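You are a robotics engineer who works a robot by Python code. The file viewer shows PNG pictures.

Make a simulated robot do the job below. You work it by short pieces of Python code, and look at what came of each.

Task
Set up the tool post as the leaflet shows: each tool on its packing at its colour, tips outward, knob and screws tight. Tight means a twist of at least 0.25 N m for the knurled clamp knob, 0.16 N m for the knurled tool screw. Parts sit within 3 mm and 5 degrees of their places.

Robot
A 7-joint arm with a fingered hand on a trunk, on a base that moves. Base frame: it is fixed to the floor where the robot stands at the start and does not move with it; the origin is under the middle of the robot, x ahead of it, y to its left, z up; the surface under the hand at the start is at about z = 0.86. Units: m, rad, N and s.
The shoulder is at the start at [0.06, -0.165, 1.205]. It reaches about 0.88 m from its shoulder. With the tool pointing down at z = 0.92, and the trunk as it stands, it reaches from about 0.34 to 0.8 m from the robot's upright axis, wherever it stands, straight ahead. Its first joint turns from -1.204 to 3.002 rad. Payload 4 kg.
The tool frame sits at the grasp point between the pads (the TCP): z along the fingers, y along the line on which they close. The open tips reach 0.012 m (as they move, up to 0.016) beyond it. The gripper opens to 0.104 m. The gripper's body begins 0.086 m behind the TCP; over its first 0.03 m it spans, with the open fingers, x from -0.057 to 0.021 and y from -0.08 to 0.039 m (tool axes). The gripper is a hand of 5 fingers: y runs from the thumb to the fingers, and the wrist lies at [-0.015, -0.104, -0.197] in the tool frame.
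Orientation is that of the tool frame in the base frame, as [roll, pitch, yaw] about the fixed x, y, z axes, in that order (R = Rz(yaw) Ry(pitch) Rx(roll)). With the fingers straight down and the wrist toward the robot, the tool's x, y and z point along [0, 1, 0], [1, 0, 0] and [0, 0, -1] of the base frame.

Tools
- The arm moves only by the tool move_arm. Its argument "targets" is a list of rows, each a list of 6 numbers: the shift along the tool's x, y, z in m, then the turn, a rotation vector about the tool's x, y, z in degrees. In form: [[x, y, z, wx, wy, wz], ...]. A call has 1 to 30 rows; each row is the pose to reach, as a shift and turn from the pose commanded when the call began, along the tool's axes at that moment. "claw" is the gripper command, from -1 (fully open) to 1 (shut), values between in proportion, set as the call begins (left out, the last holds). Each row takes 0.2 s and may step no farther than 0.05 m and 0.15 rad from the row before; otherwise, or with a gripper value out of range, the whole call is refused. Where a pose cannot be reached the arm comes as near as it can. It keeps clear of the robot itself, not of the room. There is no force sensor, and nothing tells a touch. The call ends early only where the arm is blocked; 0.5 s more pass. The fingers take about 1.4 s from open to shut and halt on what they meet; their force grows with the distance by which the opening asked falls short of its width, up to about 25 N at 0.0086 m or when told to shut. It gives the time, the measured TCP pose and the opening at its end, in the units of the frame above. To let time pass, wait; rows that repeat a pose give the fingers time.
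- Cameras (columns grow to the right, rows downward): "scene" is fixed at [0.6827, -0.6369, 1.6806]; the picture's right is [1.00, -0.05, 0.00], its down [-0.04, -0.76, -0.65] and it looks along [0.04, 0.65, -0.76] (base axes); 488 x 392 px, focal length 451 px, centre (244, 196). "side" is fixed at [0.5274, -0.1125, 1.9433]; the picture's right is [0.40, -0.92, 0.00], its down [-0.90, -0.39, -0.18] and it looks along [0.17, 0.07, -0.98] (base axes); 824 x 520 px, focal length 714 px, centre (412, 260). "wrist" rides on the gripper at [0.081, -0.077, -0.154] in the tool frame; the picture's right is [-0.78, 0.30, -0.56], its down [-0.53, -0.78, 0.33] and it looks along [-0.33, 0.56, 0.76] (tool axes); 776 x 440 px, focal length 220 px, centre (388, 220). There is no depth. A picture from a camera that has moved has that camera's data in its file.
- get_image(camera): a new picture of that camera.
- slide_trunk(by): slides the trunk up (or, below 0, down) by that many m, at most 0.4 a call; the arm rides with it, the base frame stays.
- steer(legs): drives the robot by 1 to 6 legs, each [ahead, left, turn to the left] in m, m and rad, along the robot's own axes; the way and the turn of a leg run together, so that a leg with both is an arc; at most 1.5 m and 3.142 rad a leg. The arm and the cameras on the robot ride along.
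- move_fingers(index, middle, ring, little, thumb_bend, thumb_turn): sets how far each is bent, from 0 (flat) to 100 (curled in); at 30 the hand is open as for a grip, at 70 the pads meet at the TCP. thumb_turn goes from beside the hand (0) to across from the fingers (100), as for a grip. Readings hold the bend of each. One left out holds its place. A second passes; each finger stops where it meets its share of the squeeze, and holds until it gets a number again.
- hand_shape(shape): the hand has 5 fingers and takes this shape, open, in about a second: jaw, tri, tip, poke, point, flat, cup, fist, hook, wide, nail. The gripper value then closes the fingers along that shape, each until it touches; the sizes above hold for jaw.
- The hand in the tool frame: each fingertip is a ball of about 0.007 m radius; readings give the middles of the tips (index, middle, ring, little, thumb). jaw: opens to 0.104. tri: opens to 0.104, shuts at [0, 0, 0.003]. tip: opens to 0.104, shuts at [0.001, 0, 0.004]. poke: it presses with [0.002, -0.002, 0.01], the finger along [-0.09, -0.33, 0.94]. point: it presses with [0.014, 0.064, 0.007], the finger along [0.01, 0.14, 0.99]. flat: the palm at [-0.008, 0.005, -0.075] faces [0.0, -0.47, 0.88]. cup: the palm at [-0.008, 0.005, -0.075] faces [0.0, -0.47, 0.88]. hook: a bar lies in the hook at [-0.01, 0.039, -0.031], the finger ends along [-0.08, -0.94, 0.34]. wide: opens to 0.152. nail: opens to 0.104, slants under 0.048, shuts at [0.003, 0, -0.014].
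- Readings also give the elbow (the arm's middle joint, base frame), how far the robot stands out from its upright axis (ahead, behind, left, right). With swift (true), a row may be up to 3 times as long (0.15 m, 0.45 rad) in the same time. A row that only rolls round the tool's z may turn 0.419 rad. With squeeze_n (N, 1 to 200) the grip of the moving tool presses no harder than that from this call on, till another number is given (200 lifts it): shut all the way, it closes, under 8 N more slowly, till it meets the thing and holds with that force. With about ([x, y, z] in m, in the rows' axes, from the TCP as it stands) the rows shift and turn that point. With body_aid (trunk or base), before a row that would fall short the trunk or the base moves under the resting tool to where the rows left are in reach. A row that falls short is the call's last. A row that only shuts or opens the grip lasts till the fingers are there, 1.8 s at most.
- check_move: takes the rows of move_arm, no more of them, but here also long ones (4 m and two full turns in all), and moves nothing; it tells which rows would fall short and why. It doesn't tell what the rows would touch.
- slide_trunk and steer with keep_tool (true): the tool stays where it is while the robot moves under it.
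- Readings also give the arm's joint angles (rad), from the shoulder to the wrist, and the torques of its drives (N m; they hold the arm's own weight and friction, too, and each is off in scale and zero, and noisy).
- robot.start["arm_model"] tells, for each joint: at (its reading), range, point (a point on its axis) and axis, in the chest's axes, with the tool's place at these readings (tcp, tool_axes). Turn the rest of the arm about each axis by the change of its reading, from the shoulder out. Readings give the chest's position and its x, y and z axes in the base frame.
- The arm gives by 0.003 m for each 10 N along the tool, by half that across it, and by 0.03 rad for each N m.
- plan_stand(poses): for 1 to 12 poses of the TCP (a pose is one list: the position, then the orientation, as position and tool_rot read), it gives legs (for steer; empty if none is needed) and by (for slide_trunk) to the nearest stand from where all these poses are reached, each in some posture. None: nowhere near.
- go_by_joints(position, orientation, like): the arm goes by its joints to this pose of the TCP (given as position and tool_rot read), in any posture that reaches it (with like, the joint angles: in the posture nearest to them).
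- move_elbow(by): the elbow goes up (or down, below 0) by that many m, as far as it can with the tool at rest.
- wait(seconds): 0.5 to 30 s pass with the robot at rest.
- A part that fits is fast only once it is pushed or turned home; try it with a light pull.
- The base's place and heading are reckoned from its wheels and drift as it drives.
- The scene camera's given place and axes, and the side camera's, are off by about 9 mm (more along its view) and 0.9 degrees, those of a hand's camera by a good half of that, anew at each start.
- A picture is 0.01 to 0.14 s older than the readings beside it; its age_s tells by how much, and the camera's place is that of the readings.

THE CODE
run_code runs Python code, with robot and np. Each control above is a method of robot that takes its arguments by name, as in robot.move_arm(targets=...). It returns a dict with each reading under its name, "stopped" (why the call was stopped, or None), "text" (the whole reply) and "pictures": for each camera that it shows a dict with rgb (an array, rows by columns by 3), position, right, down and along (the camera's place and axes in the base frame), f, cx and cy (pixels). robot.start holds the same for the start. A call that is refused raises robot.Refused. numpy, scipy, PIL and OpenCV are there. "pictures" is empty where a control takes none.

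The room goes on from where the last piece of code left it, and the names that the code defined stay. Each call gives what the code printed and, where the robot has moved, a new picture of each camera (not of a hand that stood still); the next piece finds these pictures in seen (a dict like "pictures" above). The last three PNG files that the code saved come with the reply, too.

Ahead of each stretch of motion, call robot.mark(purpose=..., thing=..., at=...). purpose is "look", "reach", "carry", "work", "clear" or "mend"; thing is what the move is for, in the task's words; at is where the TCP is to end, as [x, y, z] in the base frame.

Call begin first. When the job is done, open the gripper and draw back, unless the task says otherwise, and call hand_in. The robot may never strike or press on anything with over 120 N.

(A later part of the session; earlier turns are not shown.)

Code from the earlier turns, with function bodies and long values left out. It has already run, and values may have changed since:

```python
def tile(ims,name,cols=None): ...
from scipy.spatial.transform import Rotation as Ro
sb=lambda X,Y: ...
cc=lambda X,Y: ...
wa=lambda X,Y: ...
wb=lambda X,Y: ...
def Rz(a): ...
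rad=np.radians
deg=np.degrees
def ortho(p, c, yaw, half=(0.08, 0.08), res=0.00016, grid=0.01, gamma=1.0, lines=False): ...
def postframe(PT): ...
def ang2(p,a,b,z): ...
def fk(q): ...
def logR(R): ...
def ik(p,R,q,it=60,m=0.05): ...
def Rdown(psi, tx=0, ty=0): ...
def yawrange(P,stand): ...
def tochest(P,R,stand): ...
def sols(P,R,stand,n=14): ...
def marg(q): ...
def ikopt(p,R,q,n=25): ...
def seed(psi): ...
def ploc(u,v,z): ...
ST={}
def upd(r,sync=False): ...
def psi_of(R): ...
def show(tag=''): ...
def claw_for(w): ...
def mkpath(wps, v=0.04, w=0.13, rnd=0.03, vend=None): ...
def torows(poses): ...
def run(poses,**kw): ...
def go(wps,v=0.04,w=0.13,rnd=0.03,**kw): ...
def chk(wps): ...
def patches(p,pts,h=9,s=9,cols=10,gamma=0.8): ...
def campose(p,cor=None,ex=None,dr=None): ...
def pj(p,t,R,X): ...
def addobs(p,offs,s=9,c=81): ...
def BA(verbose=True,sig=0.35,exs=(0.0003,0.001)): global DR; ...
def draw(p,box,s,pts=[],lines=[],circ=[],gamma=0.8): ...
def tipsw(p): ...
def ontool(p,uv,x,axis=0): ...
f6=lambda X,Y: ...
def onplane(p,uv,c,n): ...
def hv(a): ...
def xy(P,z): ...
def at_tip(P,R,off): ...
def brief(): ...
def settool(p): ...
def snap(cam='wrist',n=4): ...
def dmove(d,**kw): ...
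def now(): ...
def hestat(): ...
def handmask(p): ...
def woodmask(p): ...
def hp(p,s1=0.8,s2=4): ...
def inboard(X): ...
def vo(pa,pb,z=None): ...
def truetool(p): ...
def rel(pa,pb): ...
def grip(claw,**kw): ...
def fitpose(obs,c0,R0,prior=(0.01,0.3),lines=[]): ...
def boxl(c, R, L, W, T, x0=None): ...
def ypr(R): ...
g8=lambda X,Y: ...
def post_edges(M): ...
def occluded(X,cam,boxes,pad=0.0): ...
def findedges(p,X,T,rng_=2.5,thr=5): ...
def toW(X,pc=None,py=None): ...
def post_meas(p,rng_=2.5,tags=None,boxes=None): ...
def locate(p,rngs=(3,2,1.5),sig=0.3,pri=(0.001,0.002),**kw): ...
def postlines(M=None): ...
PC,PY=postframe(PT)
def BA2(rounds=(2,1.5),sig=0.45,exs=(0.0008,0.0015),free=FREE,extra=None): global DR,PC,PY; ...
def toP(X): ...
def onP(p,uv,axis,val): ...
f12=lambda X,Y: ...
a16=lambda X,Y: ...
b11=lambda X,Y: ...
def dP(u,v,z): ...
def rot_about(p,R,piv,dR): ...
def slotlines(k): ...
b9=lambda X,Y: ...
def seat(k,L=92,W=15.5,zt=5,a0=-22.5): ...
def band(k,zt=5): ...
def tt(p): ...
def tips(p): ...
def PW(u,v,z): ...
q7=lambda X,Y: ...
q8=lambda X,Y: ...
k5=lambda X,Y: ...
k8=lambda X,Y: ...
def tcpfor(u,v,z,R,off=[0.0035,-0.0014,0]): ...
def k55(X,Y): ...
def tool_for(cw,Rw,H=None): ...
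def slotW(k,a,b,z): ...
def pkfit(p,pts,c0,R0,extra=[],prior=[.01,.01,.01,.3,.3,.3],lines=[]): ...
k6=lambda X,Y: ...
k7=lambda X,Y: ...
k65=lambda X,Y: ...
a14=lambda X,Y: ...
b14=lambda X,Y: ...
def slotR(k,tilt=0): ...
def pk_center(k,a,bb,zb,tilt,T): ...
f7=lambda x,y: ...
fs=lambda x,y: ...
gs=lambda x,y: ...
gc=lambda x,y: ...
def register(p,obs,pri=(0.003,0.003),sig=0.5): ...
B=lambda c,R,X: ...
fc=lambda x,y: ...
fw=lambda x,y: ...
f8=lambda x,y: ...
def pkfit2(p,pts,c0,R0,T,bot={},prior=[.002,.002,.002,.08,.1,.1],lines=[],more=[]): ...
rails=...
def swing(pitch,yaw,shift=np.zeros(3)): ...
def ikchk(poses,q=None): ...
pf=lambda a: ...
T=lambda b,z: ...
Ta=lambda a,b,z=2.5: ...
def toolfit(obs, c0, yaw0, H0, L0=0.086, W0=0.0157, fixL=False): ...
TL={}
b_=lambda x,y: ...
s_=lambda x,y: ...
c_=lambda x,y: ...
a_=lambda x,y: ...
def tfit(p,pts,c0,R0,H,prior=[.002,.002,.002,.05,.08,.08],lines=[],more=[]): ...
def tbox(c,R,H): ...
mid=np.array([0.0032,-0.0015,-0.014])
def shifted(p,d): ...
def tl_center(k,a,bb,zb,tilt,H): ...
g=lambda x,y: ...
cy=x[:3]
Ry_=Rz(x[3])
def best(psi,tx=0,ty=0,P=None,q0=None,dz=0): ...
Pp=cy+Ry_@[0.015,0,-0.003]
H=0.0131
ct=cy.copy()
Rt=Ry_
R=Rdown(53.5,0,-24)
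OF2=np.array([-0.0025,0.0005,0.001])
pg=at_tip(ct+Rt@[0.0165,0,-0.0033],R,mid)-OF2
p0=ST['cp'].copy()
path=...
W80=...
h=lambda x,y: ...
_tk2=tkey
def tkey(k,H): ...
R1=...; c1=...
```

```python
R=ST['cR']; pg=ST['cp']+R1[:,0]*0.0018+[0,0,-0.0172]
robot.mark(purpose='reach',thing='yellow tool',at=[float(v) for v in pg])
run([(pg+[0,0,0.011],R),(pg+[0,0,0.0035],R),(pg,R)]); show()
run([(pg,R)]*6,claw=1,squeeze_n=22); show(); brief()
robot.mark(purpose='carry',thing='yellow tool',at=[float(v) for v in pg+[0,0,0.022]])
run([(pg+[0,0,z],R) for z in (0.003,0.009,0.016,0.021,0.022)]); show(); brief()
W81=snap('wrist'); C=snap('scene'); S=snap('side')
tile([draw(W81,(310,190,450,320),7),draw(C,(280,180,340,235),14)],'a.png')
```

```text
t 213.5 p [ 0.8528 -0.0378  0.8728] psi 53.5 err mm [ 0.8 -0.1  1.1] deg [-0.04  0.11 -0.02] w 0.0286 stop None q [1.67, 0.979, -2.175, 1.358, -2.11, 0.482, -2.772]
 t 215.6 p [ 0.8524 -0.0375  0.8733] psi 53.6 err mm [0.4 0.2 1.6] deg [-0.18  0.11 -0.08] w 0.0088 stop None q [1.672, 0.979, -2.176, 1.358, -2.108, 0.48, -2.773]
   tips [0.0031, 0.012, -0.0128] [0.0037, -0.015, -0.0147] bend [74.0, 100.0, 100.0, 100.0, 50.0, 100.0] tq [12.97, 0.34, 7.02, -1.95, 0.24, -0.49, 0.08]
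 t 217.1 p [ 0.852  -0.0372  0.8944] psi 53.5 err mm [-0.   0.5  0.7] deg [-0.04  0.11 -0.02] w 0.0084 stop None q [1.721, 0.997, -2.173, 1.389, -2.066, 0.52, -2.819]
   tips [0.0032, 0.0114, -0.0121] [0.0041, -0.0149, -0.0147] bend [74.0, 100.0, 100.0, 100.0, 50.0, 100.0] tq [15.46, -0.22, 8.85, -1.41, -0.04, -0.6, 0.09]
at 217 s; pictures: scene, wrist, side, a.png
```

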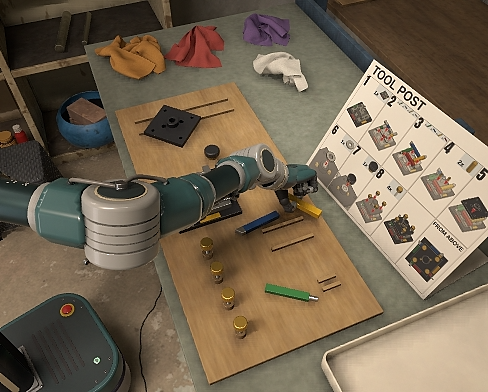

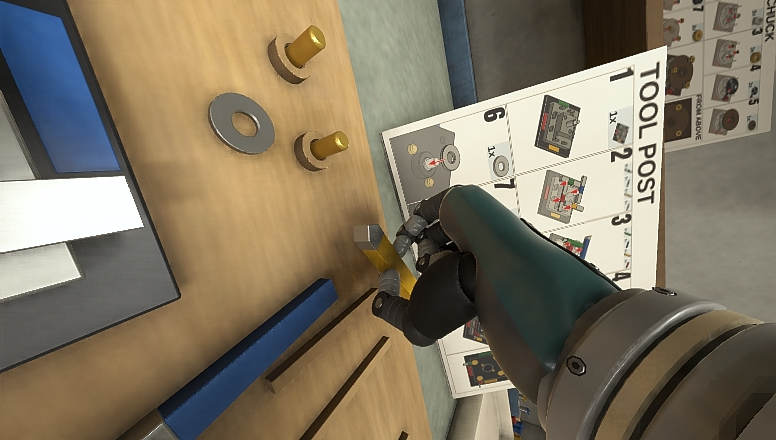

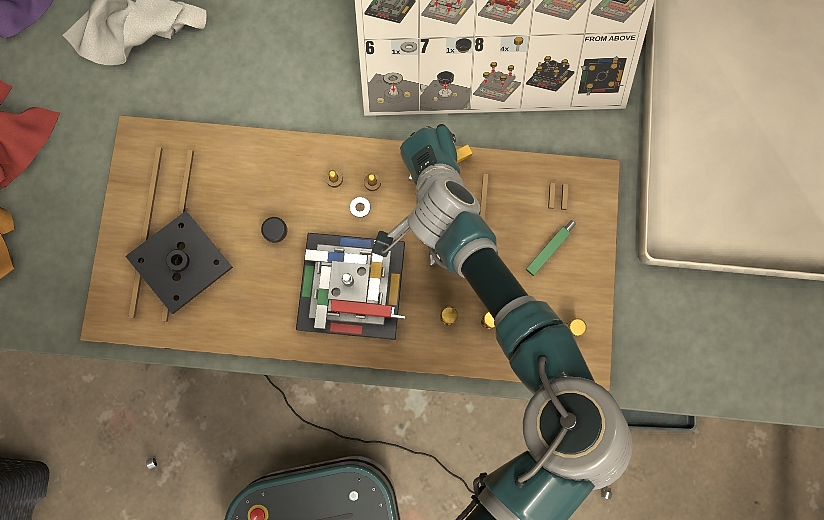

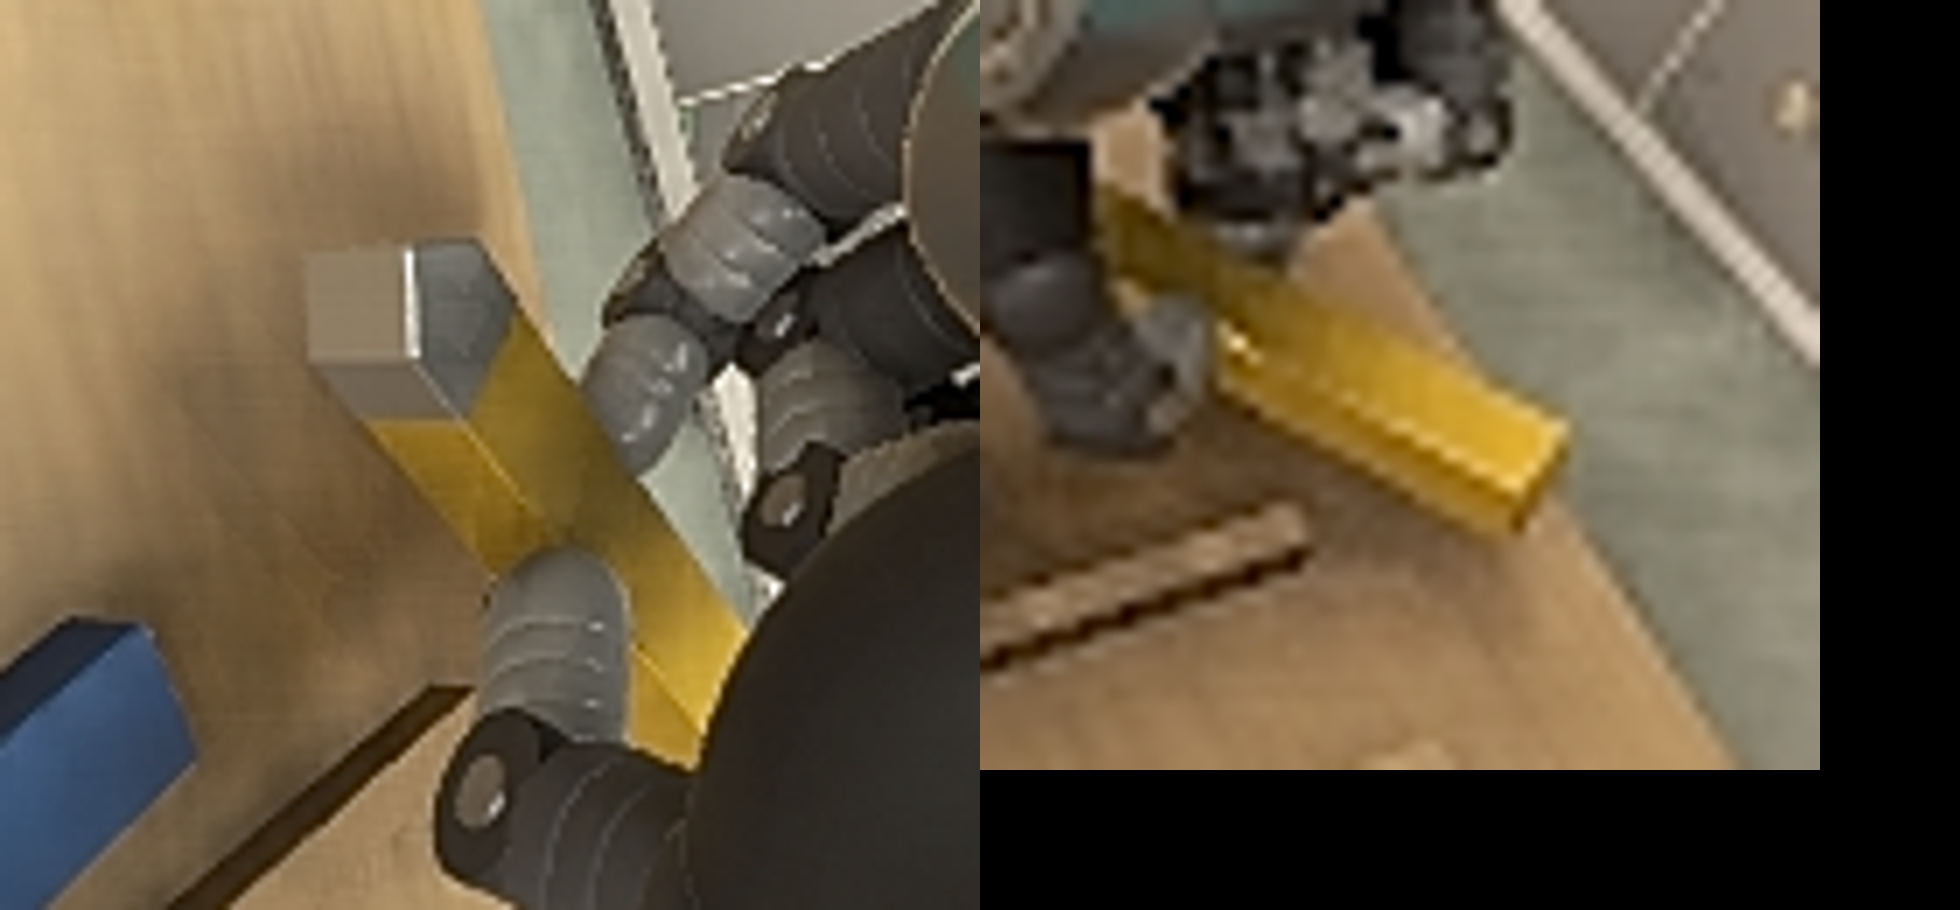

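```python
h=lambda x,y:(310+x/7,190+y/7); g=lambda x,y:(280+(x-980)/14,180+y/14)
Cs=shifted(C,c1-ct)
c2,R2=tfit(W81,{'tR':h(520,313),'tL':h(465,420),'tL_':h(364,420),'yT':h(409,250),'yT_':h(304,254)},c1+[0,0,0.021],R1,H,prior=[.002,.002,.002,.05,.15,.08],lines=[('R',h(745,630)),('L',h(700,735))],more=[(Cs,'bR',g(1570,430)),(Cs,'bL',g(1518,497)),(Cs,'bL_',g(1513,540))])
print(np.round(toP(tips(W81))[[0,4]],1))
```

```text
res [ 0.1 -0.7 -0.2  0.9  0.1  0.4 -0.4 -0.4  0.4 -0.3  0.1  0.1  0.2  0.1 -0.2  0.5  0.2 -0.5] sd mm [0.5 0.5 0.6] deg [1.  0.9 0.8]
  centre [ 201.2 -122.6    7.3] ypr [139.19  -1.19  -1.77] butt [ 224.2 -158.9    6.4] buttbot [ 224.4 -158.5   -6.7] tipend [178.2 -86.3   8.2] | tool: centre [-12.3  -2.5  -7.9] axis [ 0.903  0.075 -0.423]
  tips in bar frame [[16.9, -12.6, -3.1], [16.8, 13.7, -0.4]]
[[ 202.9 -101.5    4.9]
 [ 180.6 -115.7    6.8]]
at 217 s; pictures: none, as the robot has not moved
```

```python
tp,tR=truetool(W81); HOLD=(tR.T@(c2-tp),tR.T@R2@Ro.from_rotvec([rad(1.2),0,0]).as_matrix())
cw,Rw=tl_center(3,38.5,-20.0,27,4,H)
p,R=tool_for(cw,Rw); OFF=np.array([-0.0005,0.0,0.0005]); p=p-OFF
print(toP(p),psi_of(R),R[:,2])
p0=ST['cp'].copy()
path=mkpath([(p0+[-0.006,0,0.04],Rdown(45,0,-24)),(PW(95,-65,75),Rdown(-35,0,-22)),(p+dP(3,-2,30),R),(p,R)],v=0.035,w=0.135,rnd=0.03)
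if ikchk(path):
    robot.mark(purpose='carry',thing='yellow tool',at=[float(v) for v in p])
    run(path); show(); brief()
    W82=snap('wrist'); locate(W82,pri=(0.001,0.0015)); tp,tR=tt(W82); C=snap('scene'); S=snap('side')
    c3,R3=tp+tR@HOLD[0],tR@HOLD[1]
    tile([draw(W82,(310,190,450,320),7,lines=tbox(c3,R3,H),gamma=0.7),draw(C,(175,165,255,235),12,lines=tbox(c3,R3,H)[:1]),draw(S,(340,235,420,320),9,lines=tbox(c3,R3,H)[:1])],'a.png',2)
```

```text
[ 31.3128 -40.4618  30.7916] -68.79060960313211 [-0.3357 -0.128  -0.9332]
ik [(True, np.float64(0.26)), (True, np.float64(0.53)), (True, np.float64(0.56)), (True, np.float64(0.6)), (True, np.float64(0.44)), (True, np.float64(0.33)), (True, np.float64(0.26)), (True, np.float64(0.21)), (True, np.float64(0.2))] (True, np.float64(0.22)) [ 1.81  0.56 -2.27  1.32 -1.41  1.79 -0.86]
 t 221.3 p [ 0.6705 -0.0138  0.9272] psi -68.9 err mm [ 0.3  0.4 -1.7] deg [-0.11 -0.03  0.16] w 0.0081 stop None q [1.717, 0.614, -2.089, 1.328, -1.532, 1.892, -0.836]
   tips [0.0032, 0.0114, -0.0121] [0.0012, -0.0151, -0.0147] bend [74.0, 100.0, 100.0, 100.0, 50.0, 100.0] tq [16.97, 1.15, 6.56, -1.24, 0.0, 0.68, 0.05]
  locate n 169 med 0.29 ex [ 0.5  0.6 -0.1  3.7  0.3  0. ]
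true [ 0.6695 -0.015   0.9284] psi -68.74 true-cmd mm [-0.7 -0.8 -0.5] deg [-0.38 -0.02  0.09]
at 221 s; pictures: scene, wrist, side, a.png
```

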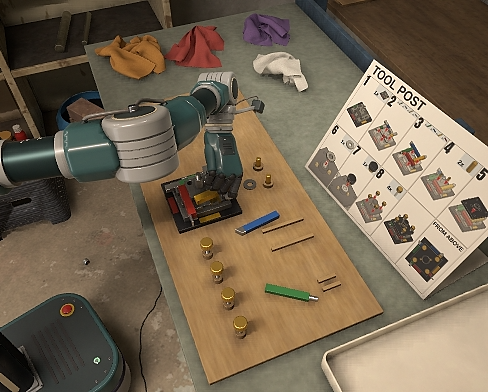

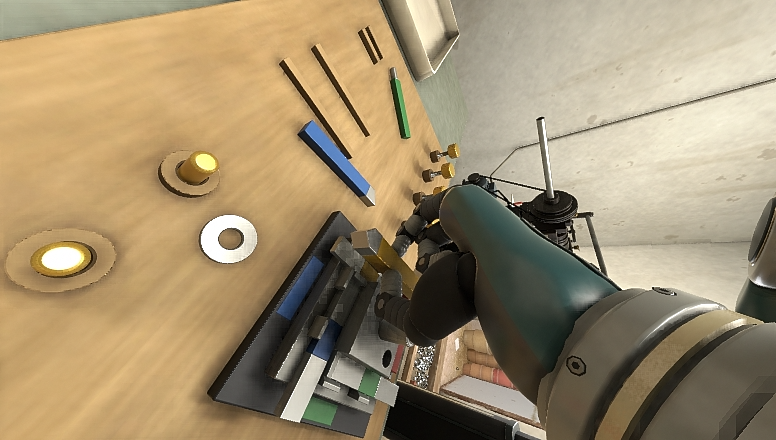

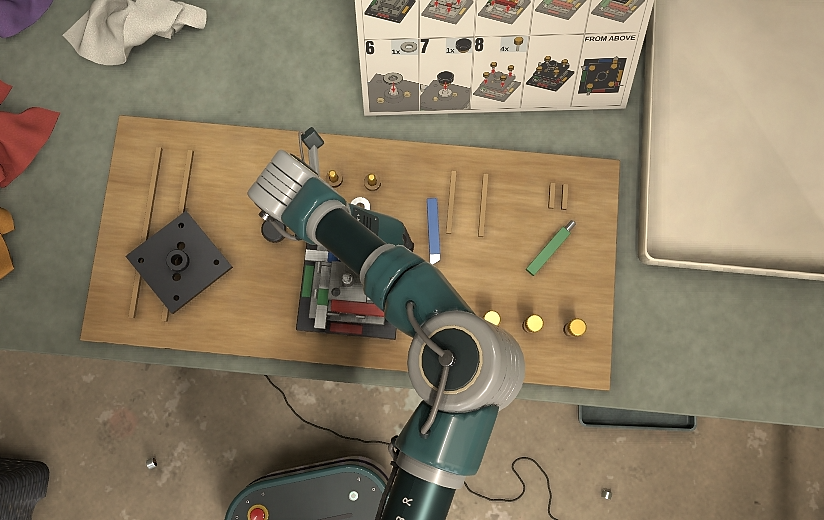

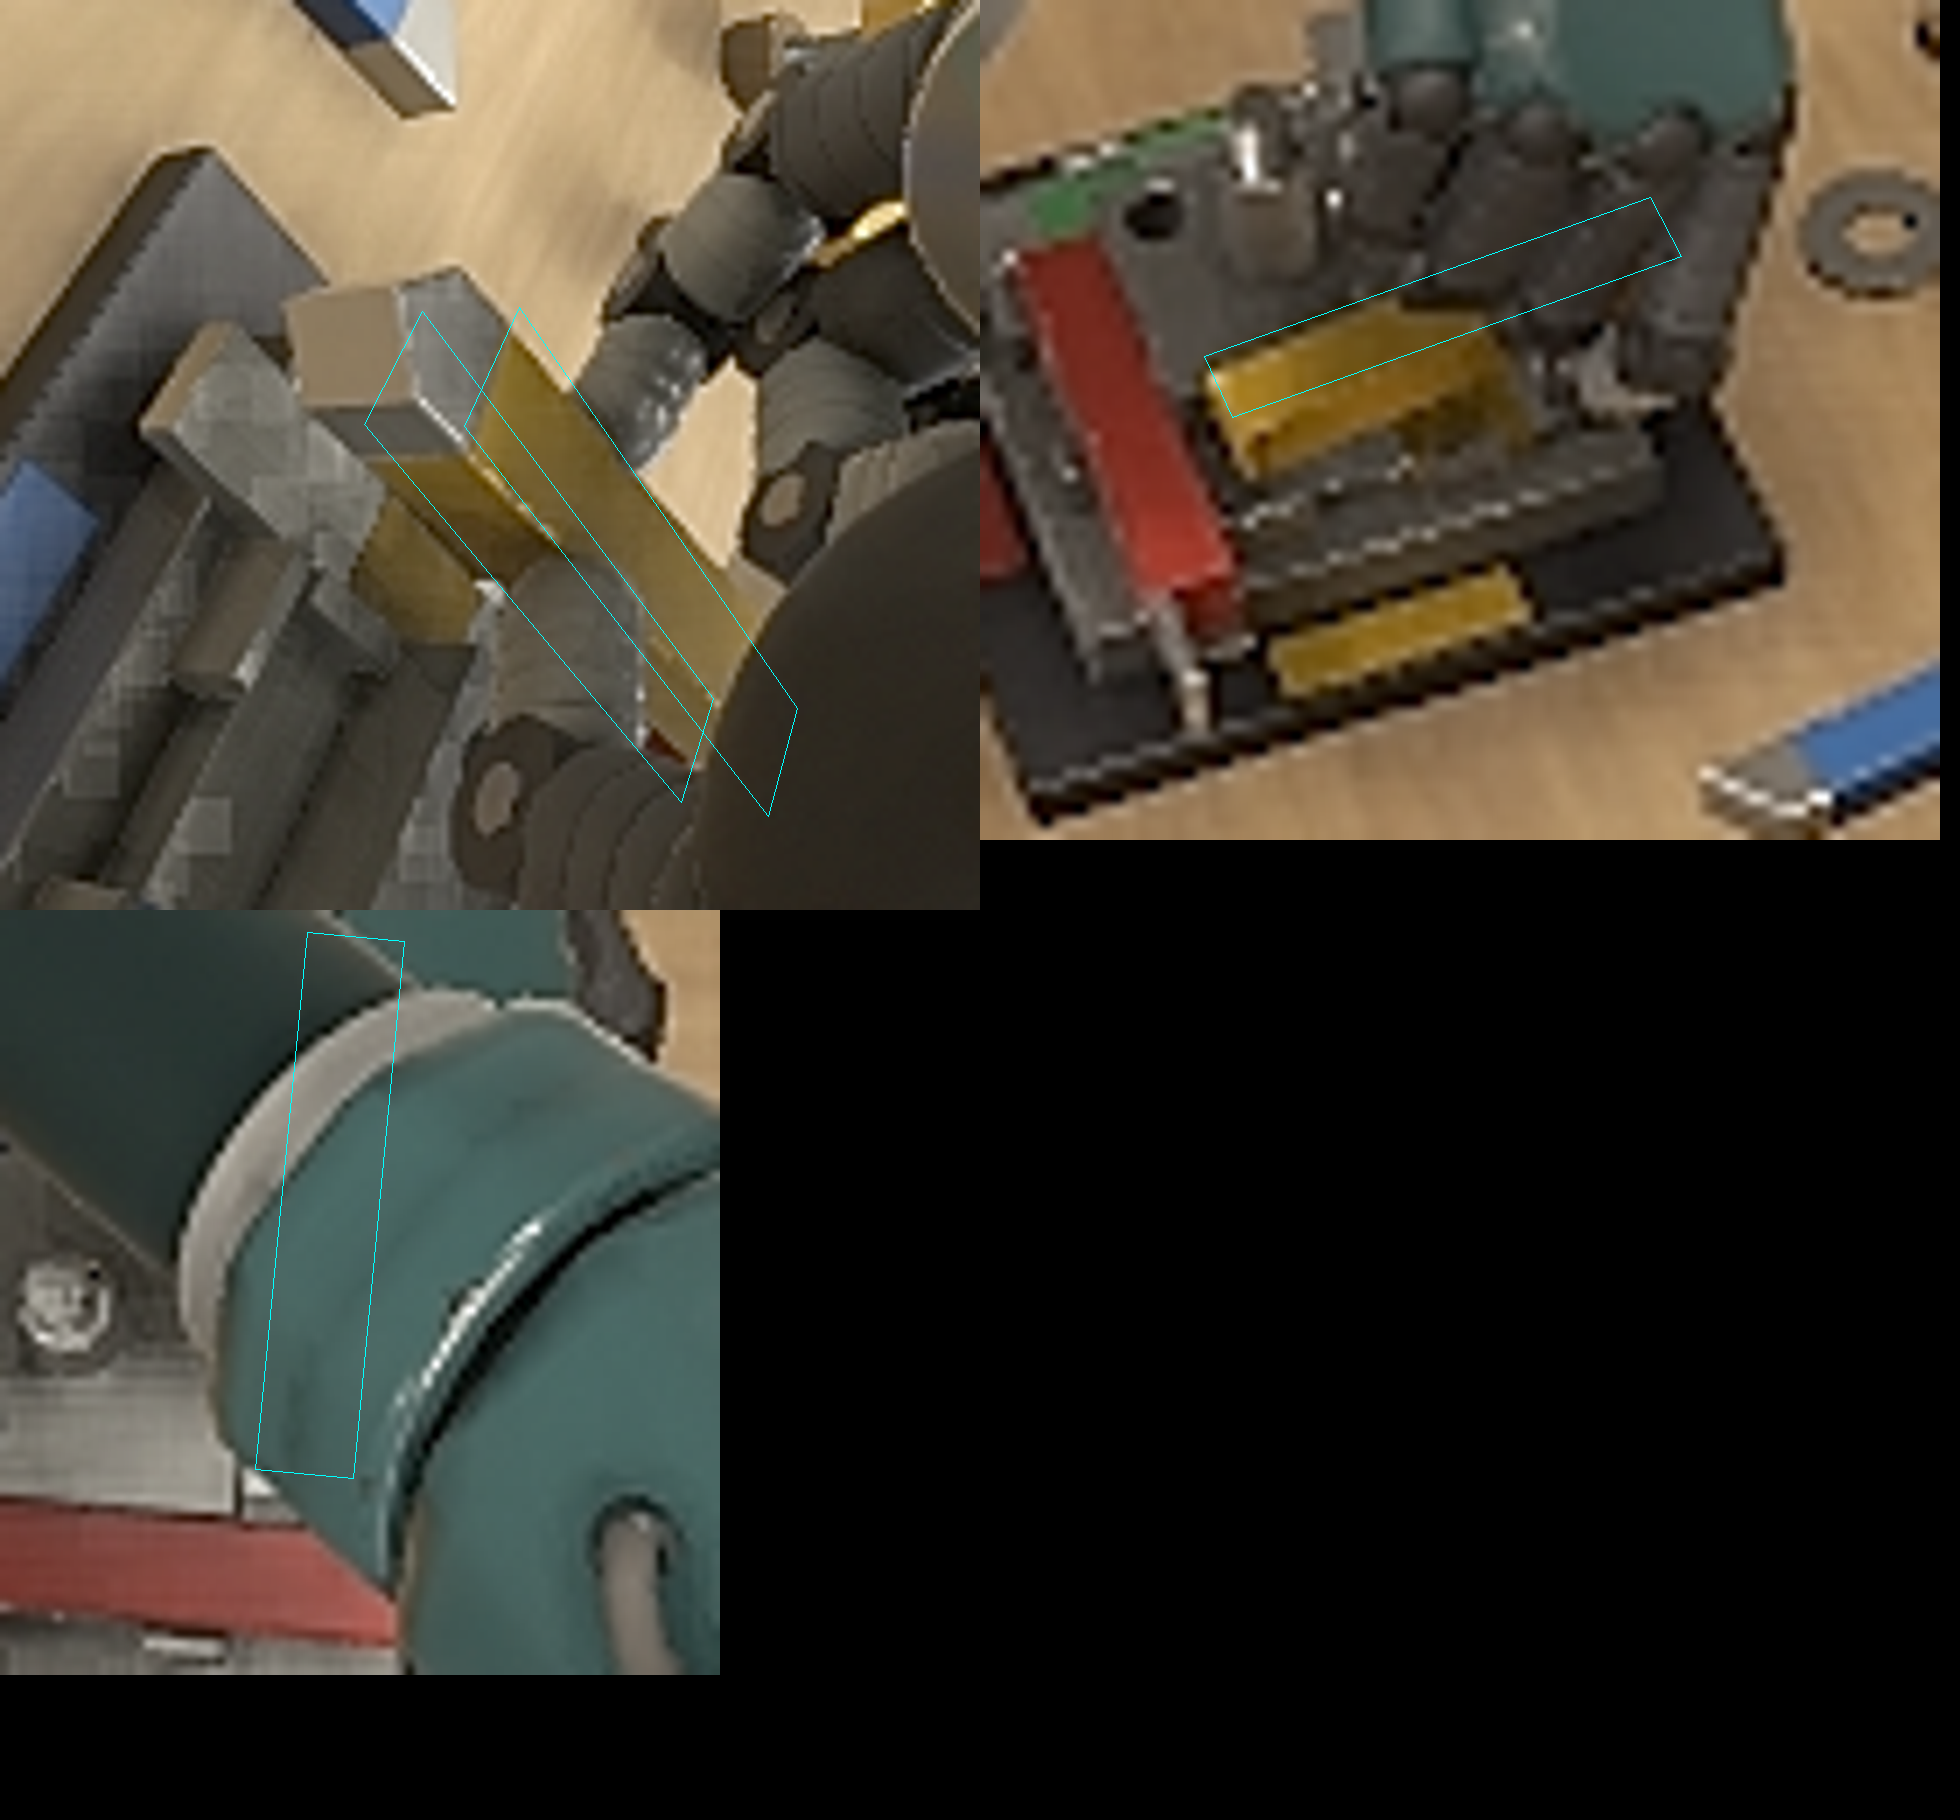

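```python
g=lambda x,y:(175+(x-980)/12,165+y/12)
c4,R4=tfit(W82,{'tR':h(519,340),'tL':h(468,452),'tL_':h(365,462),'yT':h(398,291),'yT_':h(285,300)},c3,R3,H,prior=[.001,.001,.001,.04,.05,.1],lines=[('R',h(755,625)),('L',h(718,705))],more=[(C,'bL',g(1205,372)),(C,'bR',g(1238,438)),(C,'bR_',g(1250,482))])
print(np.round(toP(tips(W82))[[0,4]],1))
tile([draw(W82,(310,190,450,320),7,lines=tbox(c4,R4,H),gamma=0.7),draw(C,(175,165,255,235),12,lines=tbox(c4,R4,H)+tbox(*tl_center(2,36.4,-22.0,3,0,0.0155),0.0155)[:1])],'a.png',2)
```

```text
res [-1.1 -1.3  0.1  1.1  0.2  0.1 -0.2 -0.2  1.   0.  -0.   0.2  0.2 -0.2 -0.  -0.3 -0.8  1. ] sd mm [0.3 0.3 0.3] deg [0.9 0.4 0.3]
  centre [ 20.5 -40.2  42.4] ypr [22.05 -3.74  2.13] butt [-22.2 -44.1  39.6] buttbot [-21.4 -43.5  26.6] tipend [ 63.3 -36.3  45.2] | tool: centre [-13.5  -1.5  -7.9] axis [ 0.908 -0.013 -0.42 ]
  tips in bar frame [[16.7, -13.3, -2.6], [16.4, 13.3, -0.5]]
[[ 38.6 -51.8  40.4]
 [ 35.6 -25.4  43.5]]
at 221 s; pictures: a.png
```

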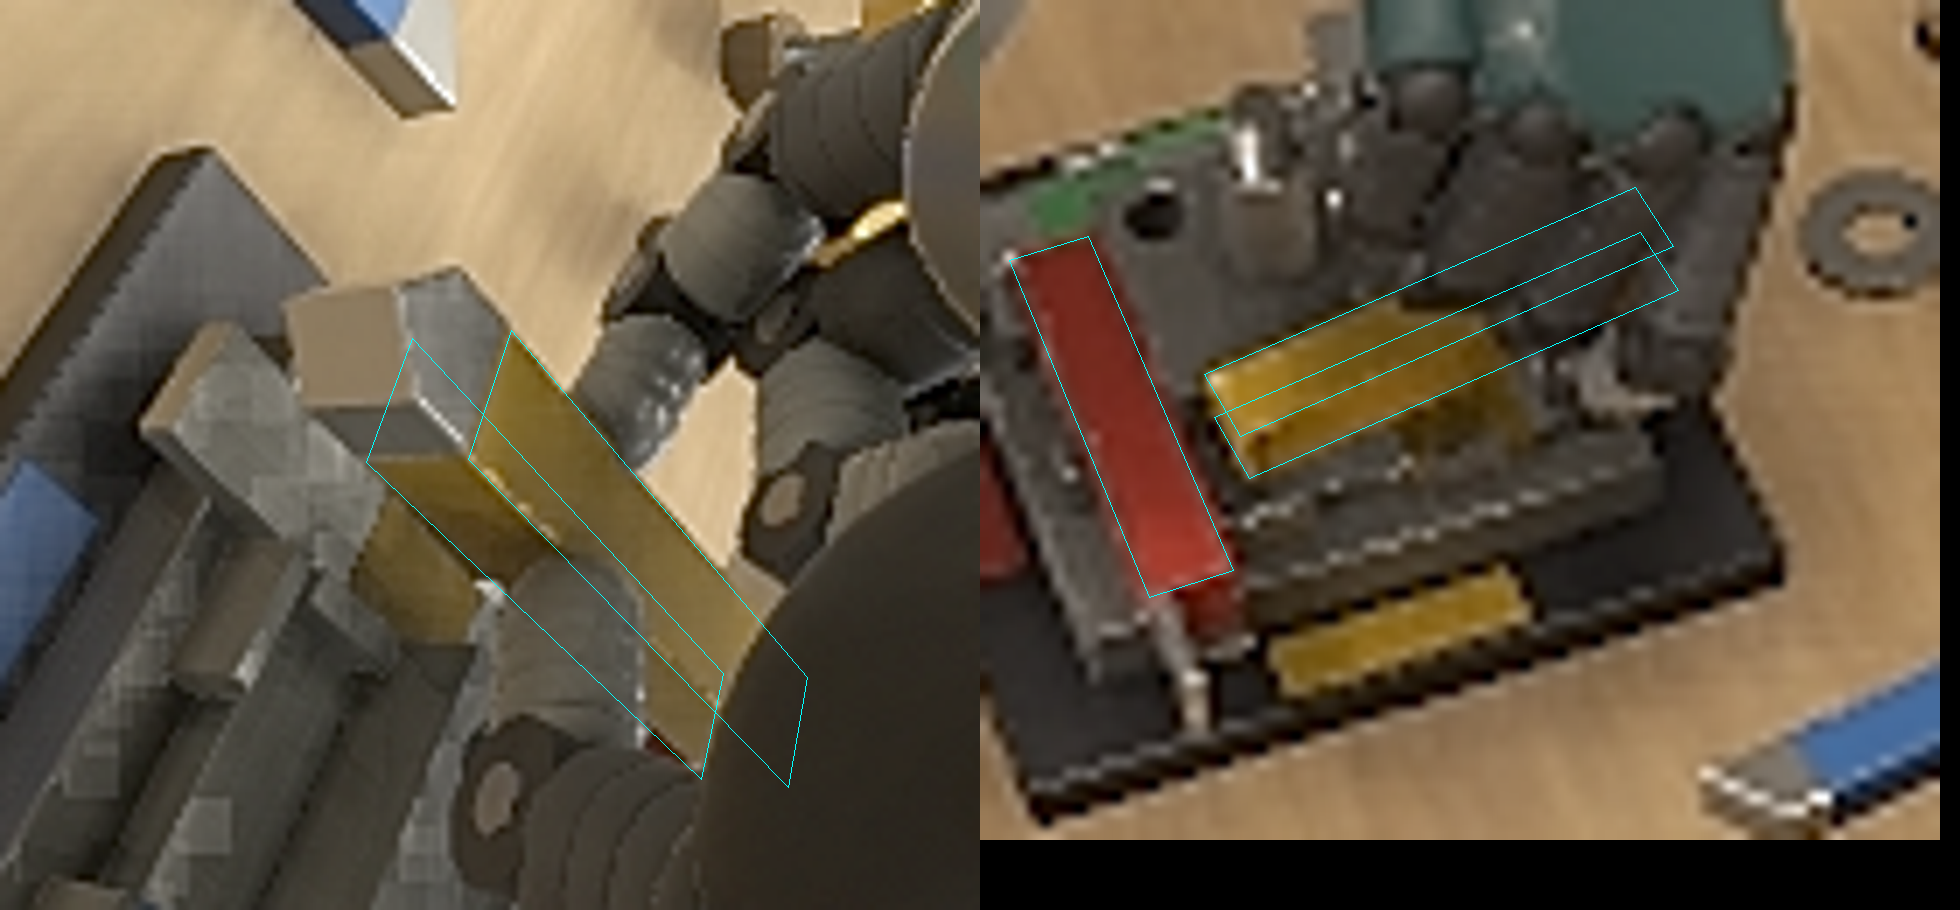

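```python
piv=c4+R4@[0.0165,0,0]
def yawed(a): return rot_about(ST['cp'],ST['cR'],piv,Rz(rad(a)))
(pa,Ra),(pb,Rb),(pc2,Rc2)=yawed(-2.5),yawed(-4.2),yawed(-5.6)
run([(pa+dP(0.5,0,-4),Ra),(pb+dP(0.7,0.5,-9),Rb),(pc2+dP(0.7,1.7,-12),Rc2),(pc2+dP(0.7,2.3,-13),Rc2)]); show(); brief()
W83=snap('wrist'); locate(W83,pri=(0.001,0.0015)); tp,tR=tt(W83); C=snap('scene',8)
cs,Rs=tl_center(3,36.4,-22.0,14,3.7,H)
print(np.round(toP(tips(W83))[[0,4]],1))
tile([draw(W83,(310,190,450,320),7,lines=tbox(cs,Rs,H),gamma=0.7),draw(C,(175,165,255,235),12,lines=tbox(cs,Rs,H)[:1])],'a.png',2)
```

```text
t 222.3 p [ 0.6707 -0.0114  0.9157] psi -74.2 err mm [ 0.8 -0.1 -0.2] deg [-0.07 -0.09 -0.2 ] w 0.0081 stop None q [1.679, 0.599, -2.077, 1.264, -1.492, 1.89, -0.785]
   tips [0.0032, 0.0114, -0.0121] [0.0012, -0.0151, -0.0147] bend [74.0, 100.0, 100.0, 100.0, 50.0, 100.0] tq [16.38, -0.1, 6.56, -1.65, 0.13, 0.81, 0.06]
  locate n 178 med 0.22 ex [0.5 1.3 0.3 2.9 0.3 1.1]
true [ 0.6696 -0.0118  0.9159] psi -74.08 true-cmd mm [-0.3 -0.5 -0. ] deg [-0.13 -0.12 -0.28]
[[ 38.6 -49.5  27.9]
 [ 38.1 -23.   31.1]]
at 222 s; pictures: scene, wrist, side, a.png
```

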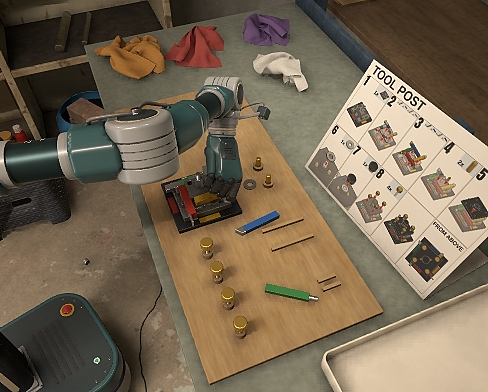

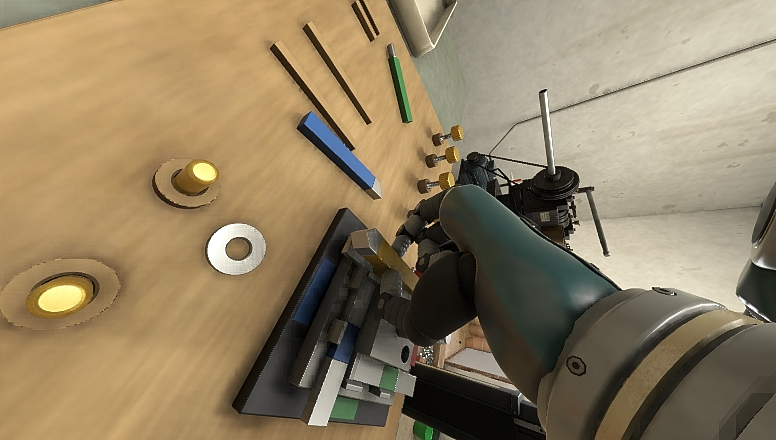

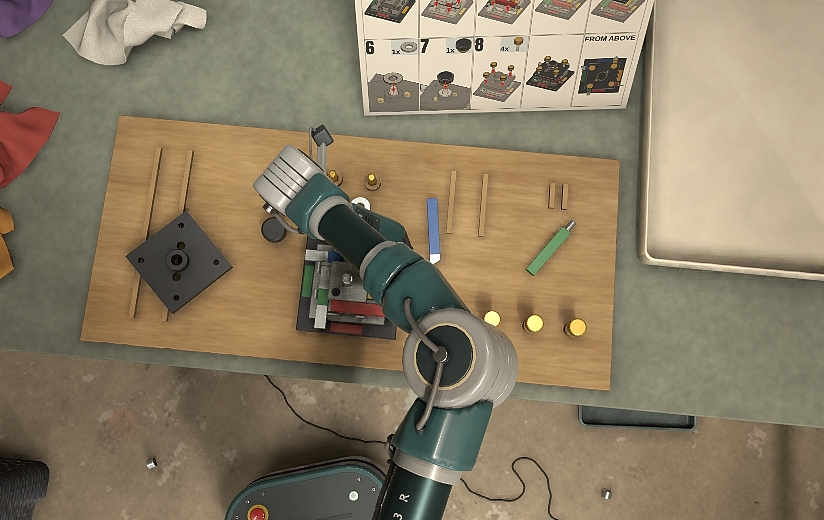

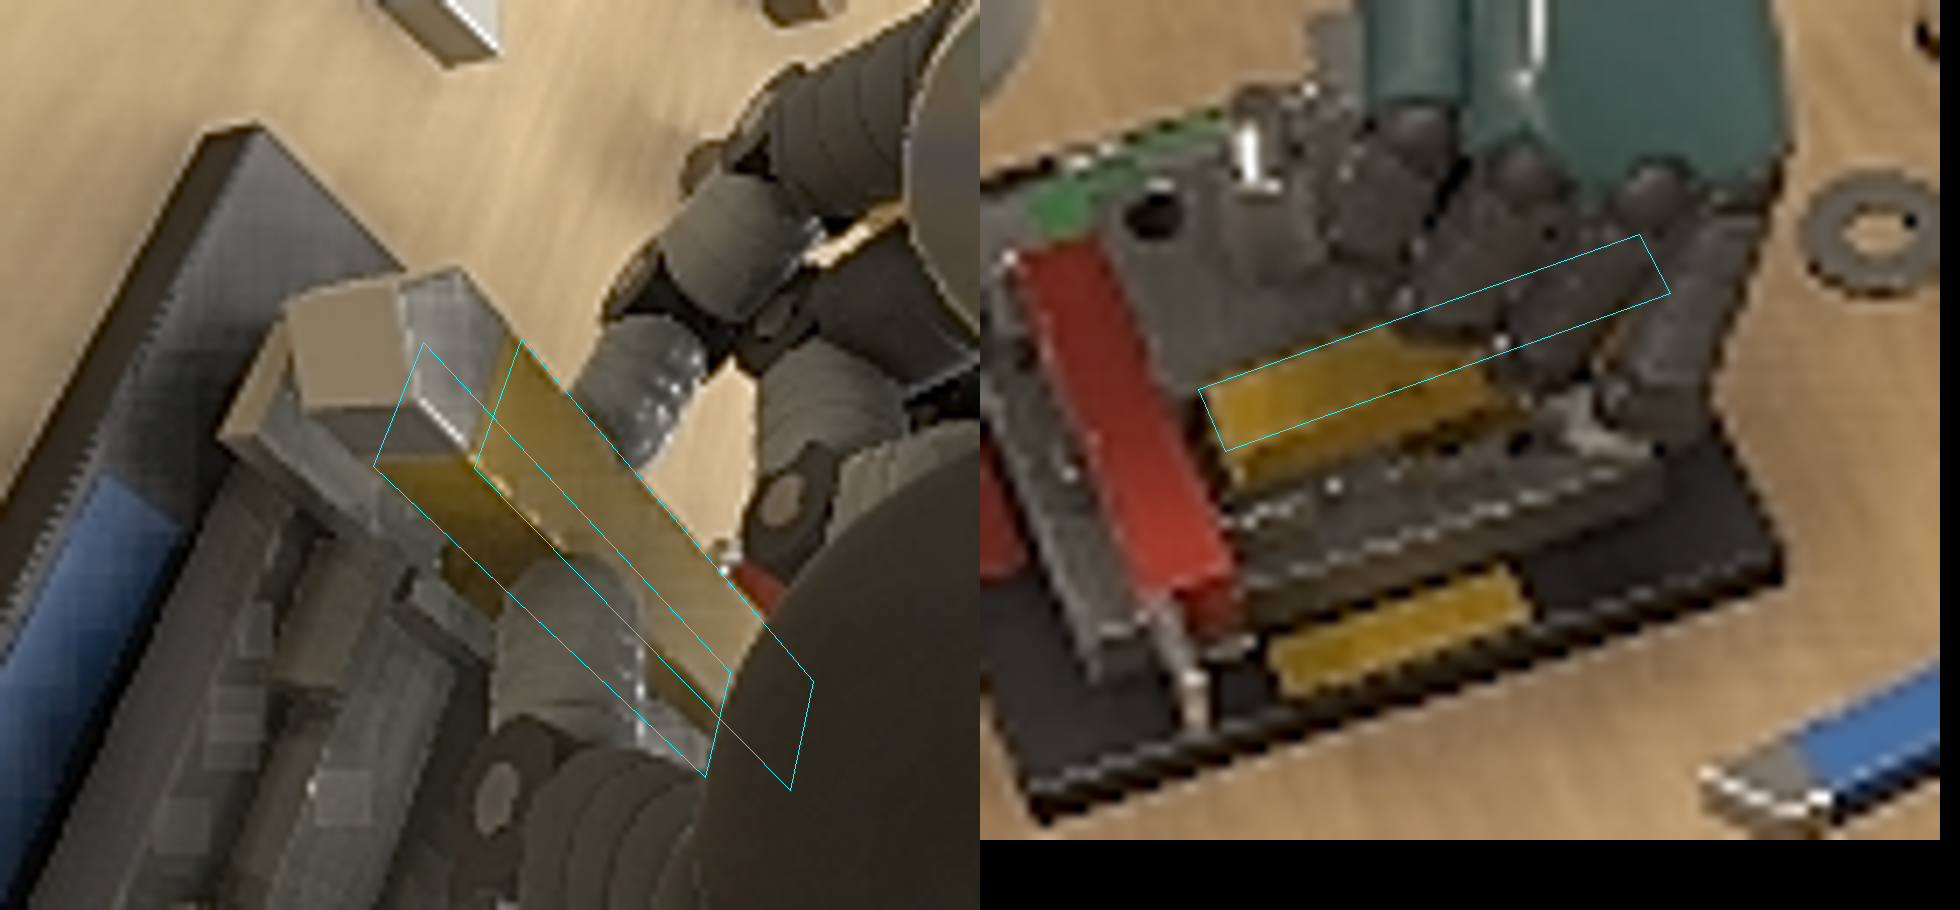

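```python
p0,R=ST['cp'].copy(),ST['cR'].copy(); p=p0+dP(-1.2,0,-9.5)
robot.mark(purpose='carry',thing='yellow tool',at=[float(v) for v in p])
run([(p0+dP(-0.3,0,-4),R),(p0+dP(-0.7,0,-8),R),(p,R)]); show(); brief()
robot.mark(purpose='clear',thing='yellow tool',at=[float(v) for v in p+dP(10,0,35)])
run([(p,R),(p,R),(p+dP(1.5,0,8),R),(p+dP(6,0,22),R),(p+dP(10,0,35),R)],claw=claw_for(0.028)); show(); brief()
W84=snap('wrist'); locate(W84,pri=(0.001,0.0015)); tp,tR=tt(W84); C=snap('scene',8); S=snap('side',8)
cs,Rs=tl_center(3,36.4,-22.6,5.5,0,H)
tile([draw(W84,(300,200,440,330),7,lines=tbox(cs,Rs,H),gamma=0.7),draw(C,(175,165,255,235),12,lines=tbox(cs,Rs,H)[:1])],'a.png',2)
```

```text
t 223.2 p [ 0.6688 -0.0107  0.9071] psi -74.2 err mm [0.  0.9 0.7] deg [-0.07 -0.03 -0.2 ] w 0.0081 stop None q [1.663, 0.593, -2.079, 1.258, -1.497, 1.878, -0.782]
   tips [0.0032, 0.0114, -0.0121] [0.0012, -0.0151, -0.0147] bend [74.0, 100.0, 100.0, 100.0, 50.0, 100.0] tq [15.64, -0.37, 6.4, -1.13, 0.36, 0.83, 0.04]
 t 225.7 p [ 0.6771 -0.0085  0.9412] psi -74.2 err mm [-1.2  0.2 -0.2] deg [-0.07 -0.09 -0.2 ] w 0.0292 stop None q [1.714, 0.592, -2.063, 1.234, -1.489, 1.934, -0.822]
   tips [0.0038, 0.022, -0.0129] [0.0024, -0.0224, -0.0149] bend [70.0, 93.0, 95.0, 96.0, 50.0, 100.0] tq [17.18, 1.34, 6.04, -1.01, 0.18, 0.6, 0.06]
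  locate n 177 med 0.26 ex [ 0.6  1.5 -0.4  3.2 -0.  -1. ]
true [ 0.6779 -0.0086  0.9409] psi -74.02 true-cmd mm [-0.5  0.2 -0.5] deg [-0.2  -0.22 -0.32]
at 226 s; pictures: scene, wrist, side, a.png
```

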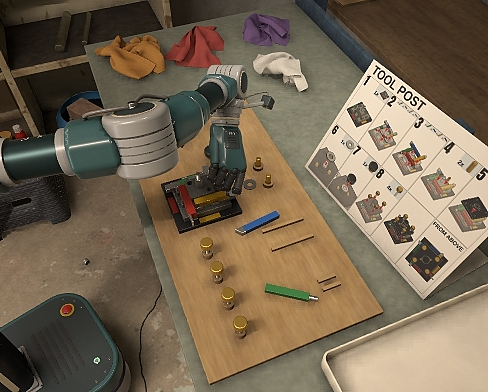

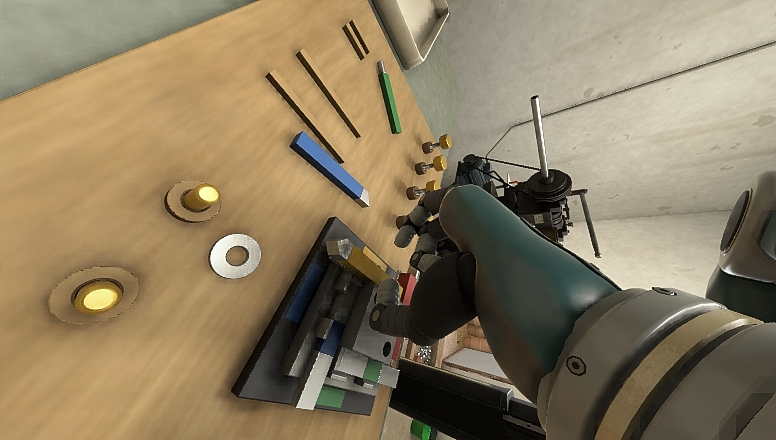

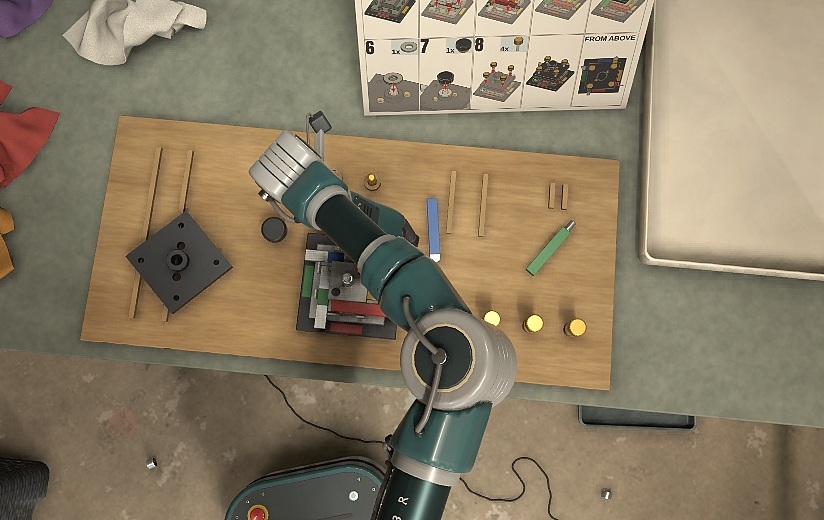

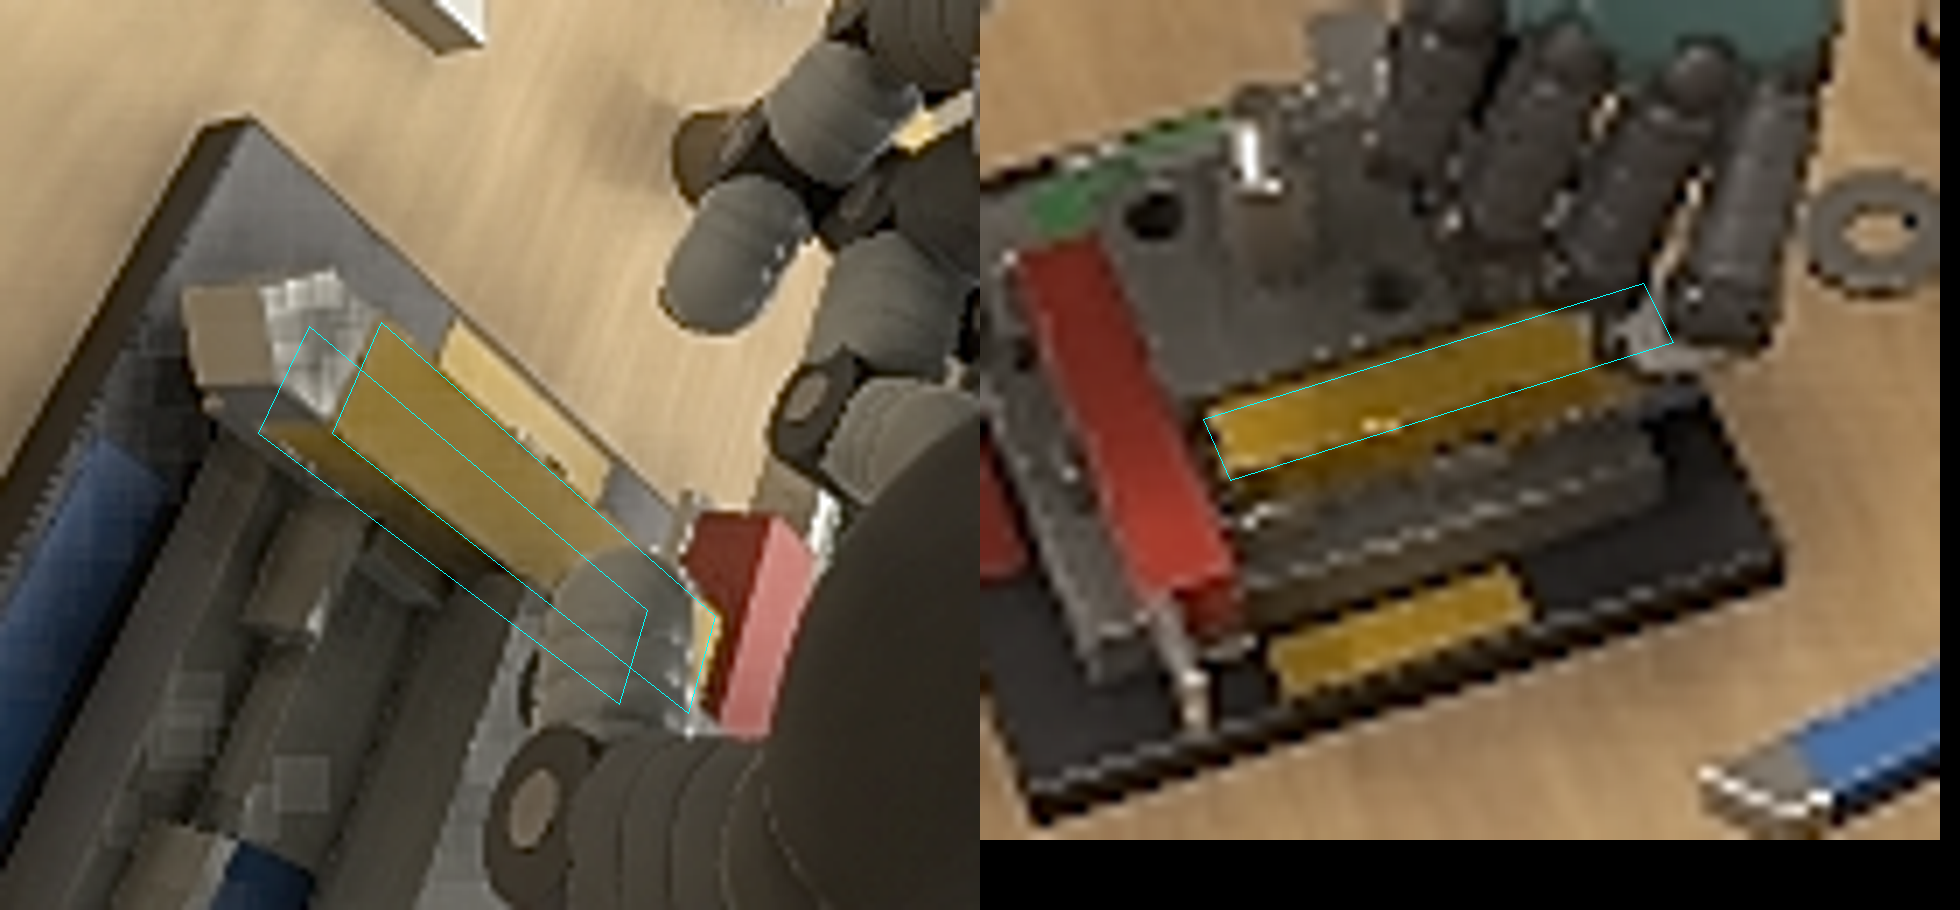

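```python
x=TL['blue']; H=0.011; ct=x[:3].copy(); ct[2]=PC[2]-0.0137; Rt=Rz(x[3]); ct=ct-Rt[:,0]*0.0005
R=Rdown(deg(x[3])+90); OF2=np.array([-0.002,0.0003,0.0005])
pg=at_tip(ct+Rt@[0.019,0,-0.0017],R,mid)-OF2; print(pg)
p0=ST['cp'].copy()
path=mkpath([(p0+dP(22,-30,4),Rdown(-71,0,-13)),(pg+[0,0,0.05],R),(pg+[0,0,0.017],R)],v=0.04,rnd=0.02)
if ikchk(path):
    robot.mark(purpose='reach',thing='blue tool',at=[float(v) for v in pg])
    run(path,claw=claw_for(0.025)); show(); brief()
    W85=snap('wrist')
    tile([draw(W85,(290,180,460,350),6,lines=tbox(ct,Rt,H)+rails)],'a.png')
```

```text
[ 0.7432 -0.0759  0.8682]
ik [(True, np.float64(0.17)), (True, np.float64(0.27)), (True, np.float64(0.33)), (True, np.float64(0.38)), (True, np.float64(0.4))] (True, np.float64(0.4)) [ 1.65  0.86 -2.06  1.48 -1.93  1.61 -0.74]
 t 227.2 p [ 0.7426 -0.0746  0.8862] psi -65.1 err mm [-0.6  1.3  1. ] deg [-0.15  0.06 -0.15] w 0.0249 stop None q [1.721, 0.827, -2.173, 1.494, -1.878, 1.566, -0.707]
   tips [0.0033, 0.02, -0.0126] [0.003, -0.0206, -0.0148] bend [71.0, 93.0, 95.0, 96.0, 50.0, 100.0] tq [14.77, 0.5, 6.25, -0.78, -0.19, 0.44, 0.14]
at 227 s; pictures: scene, wrist, side, a.png
```

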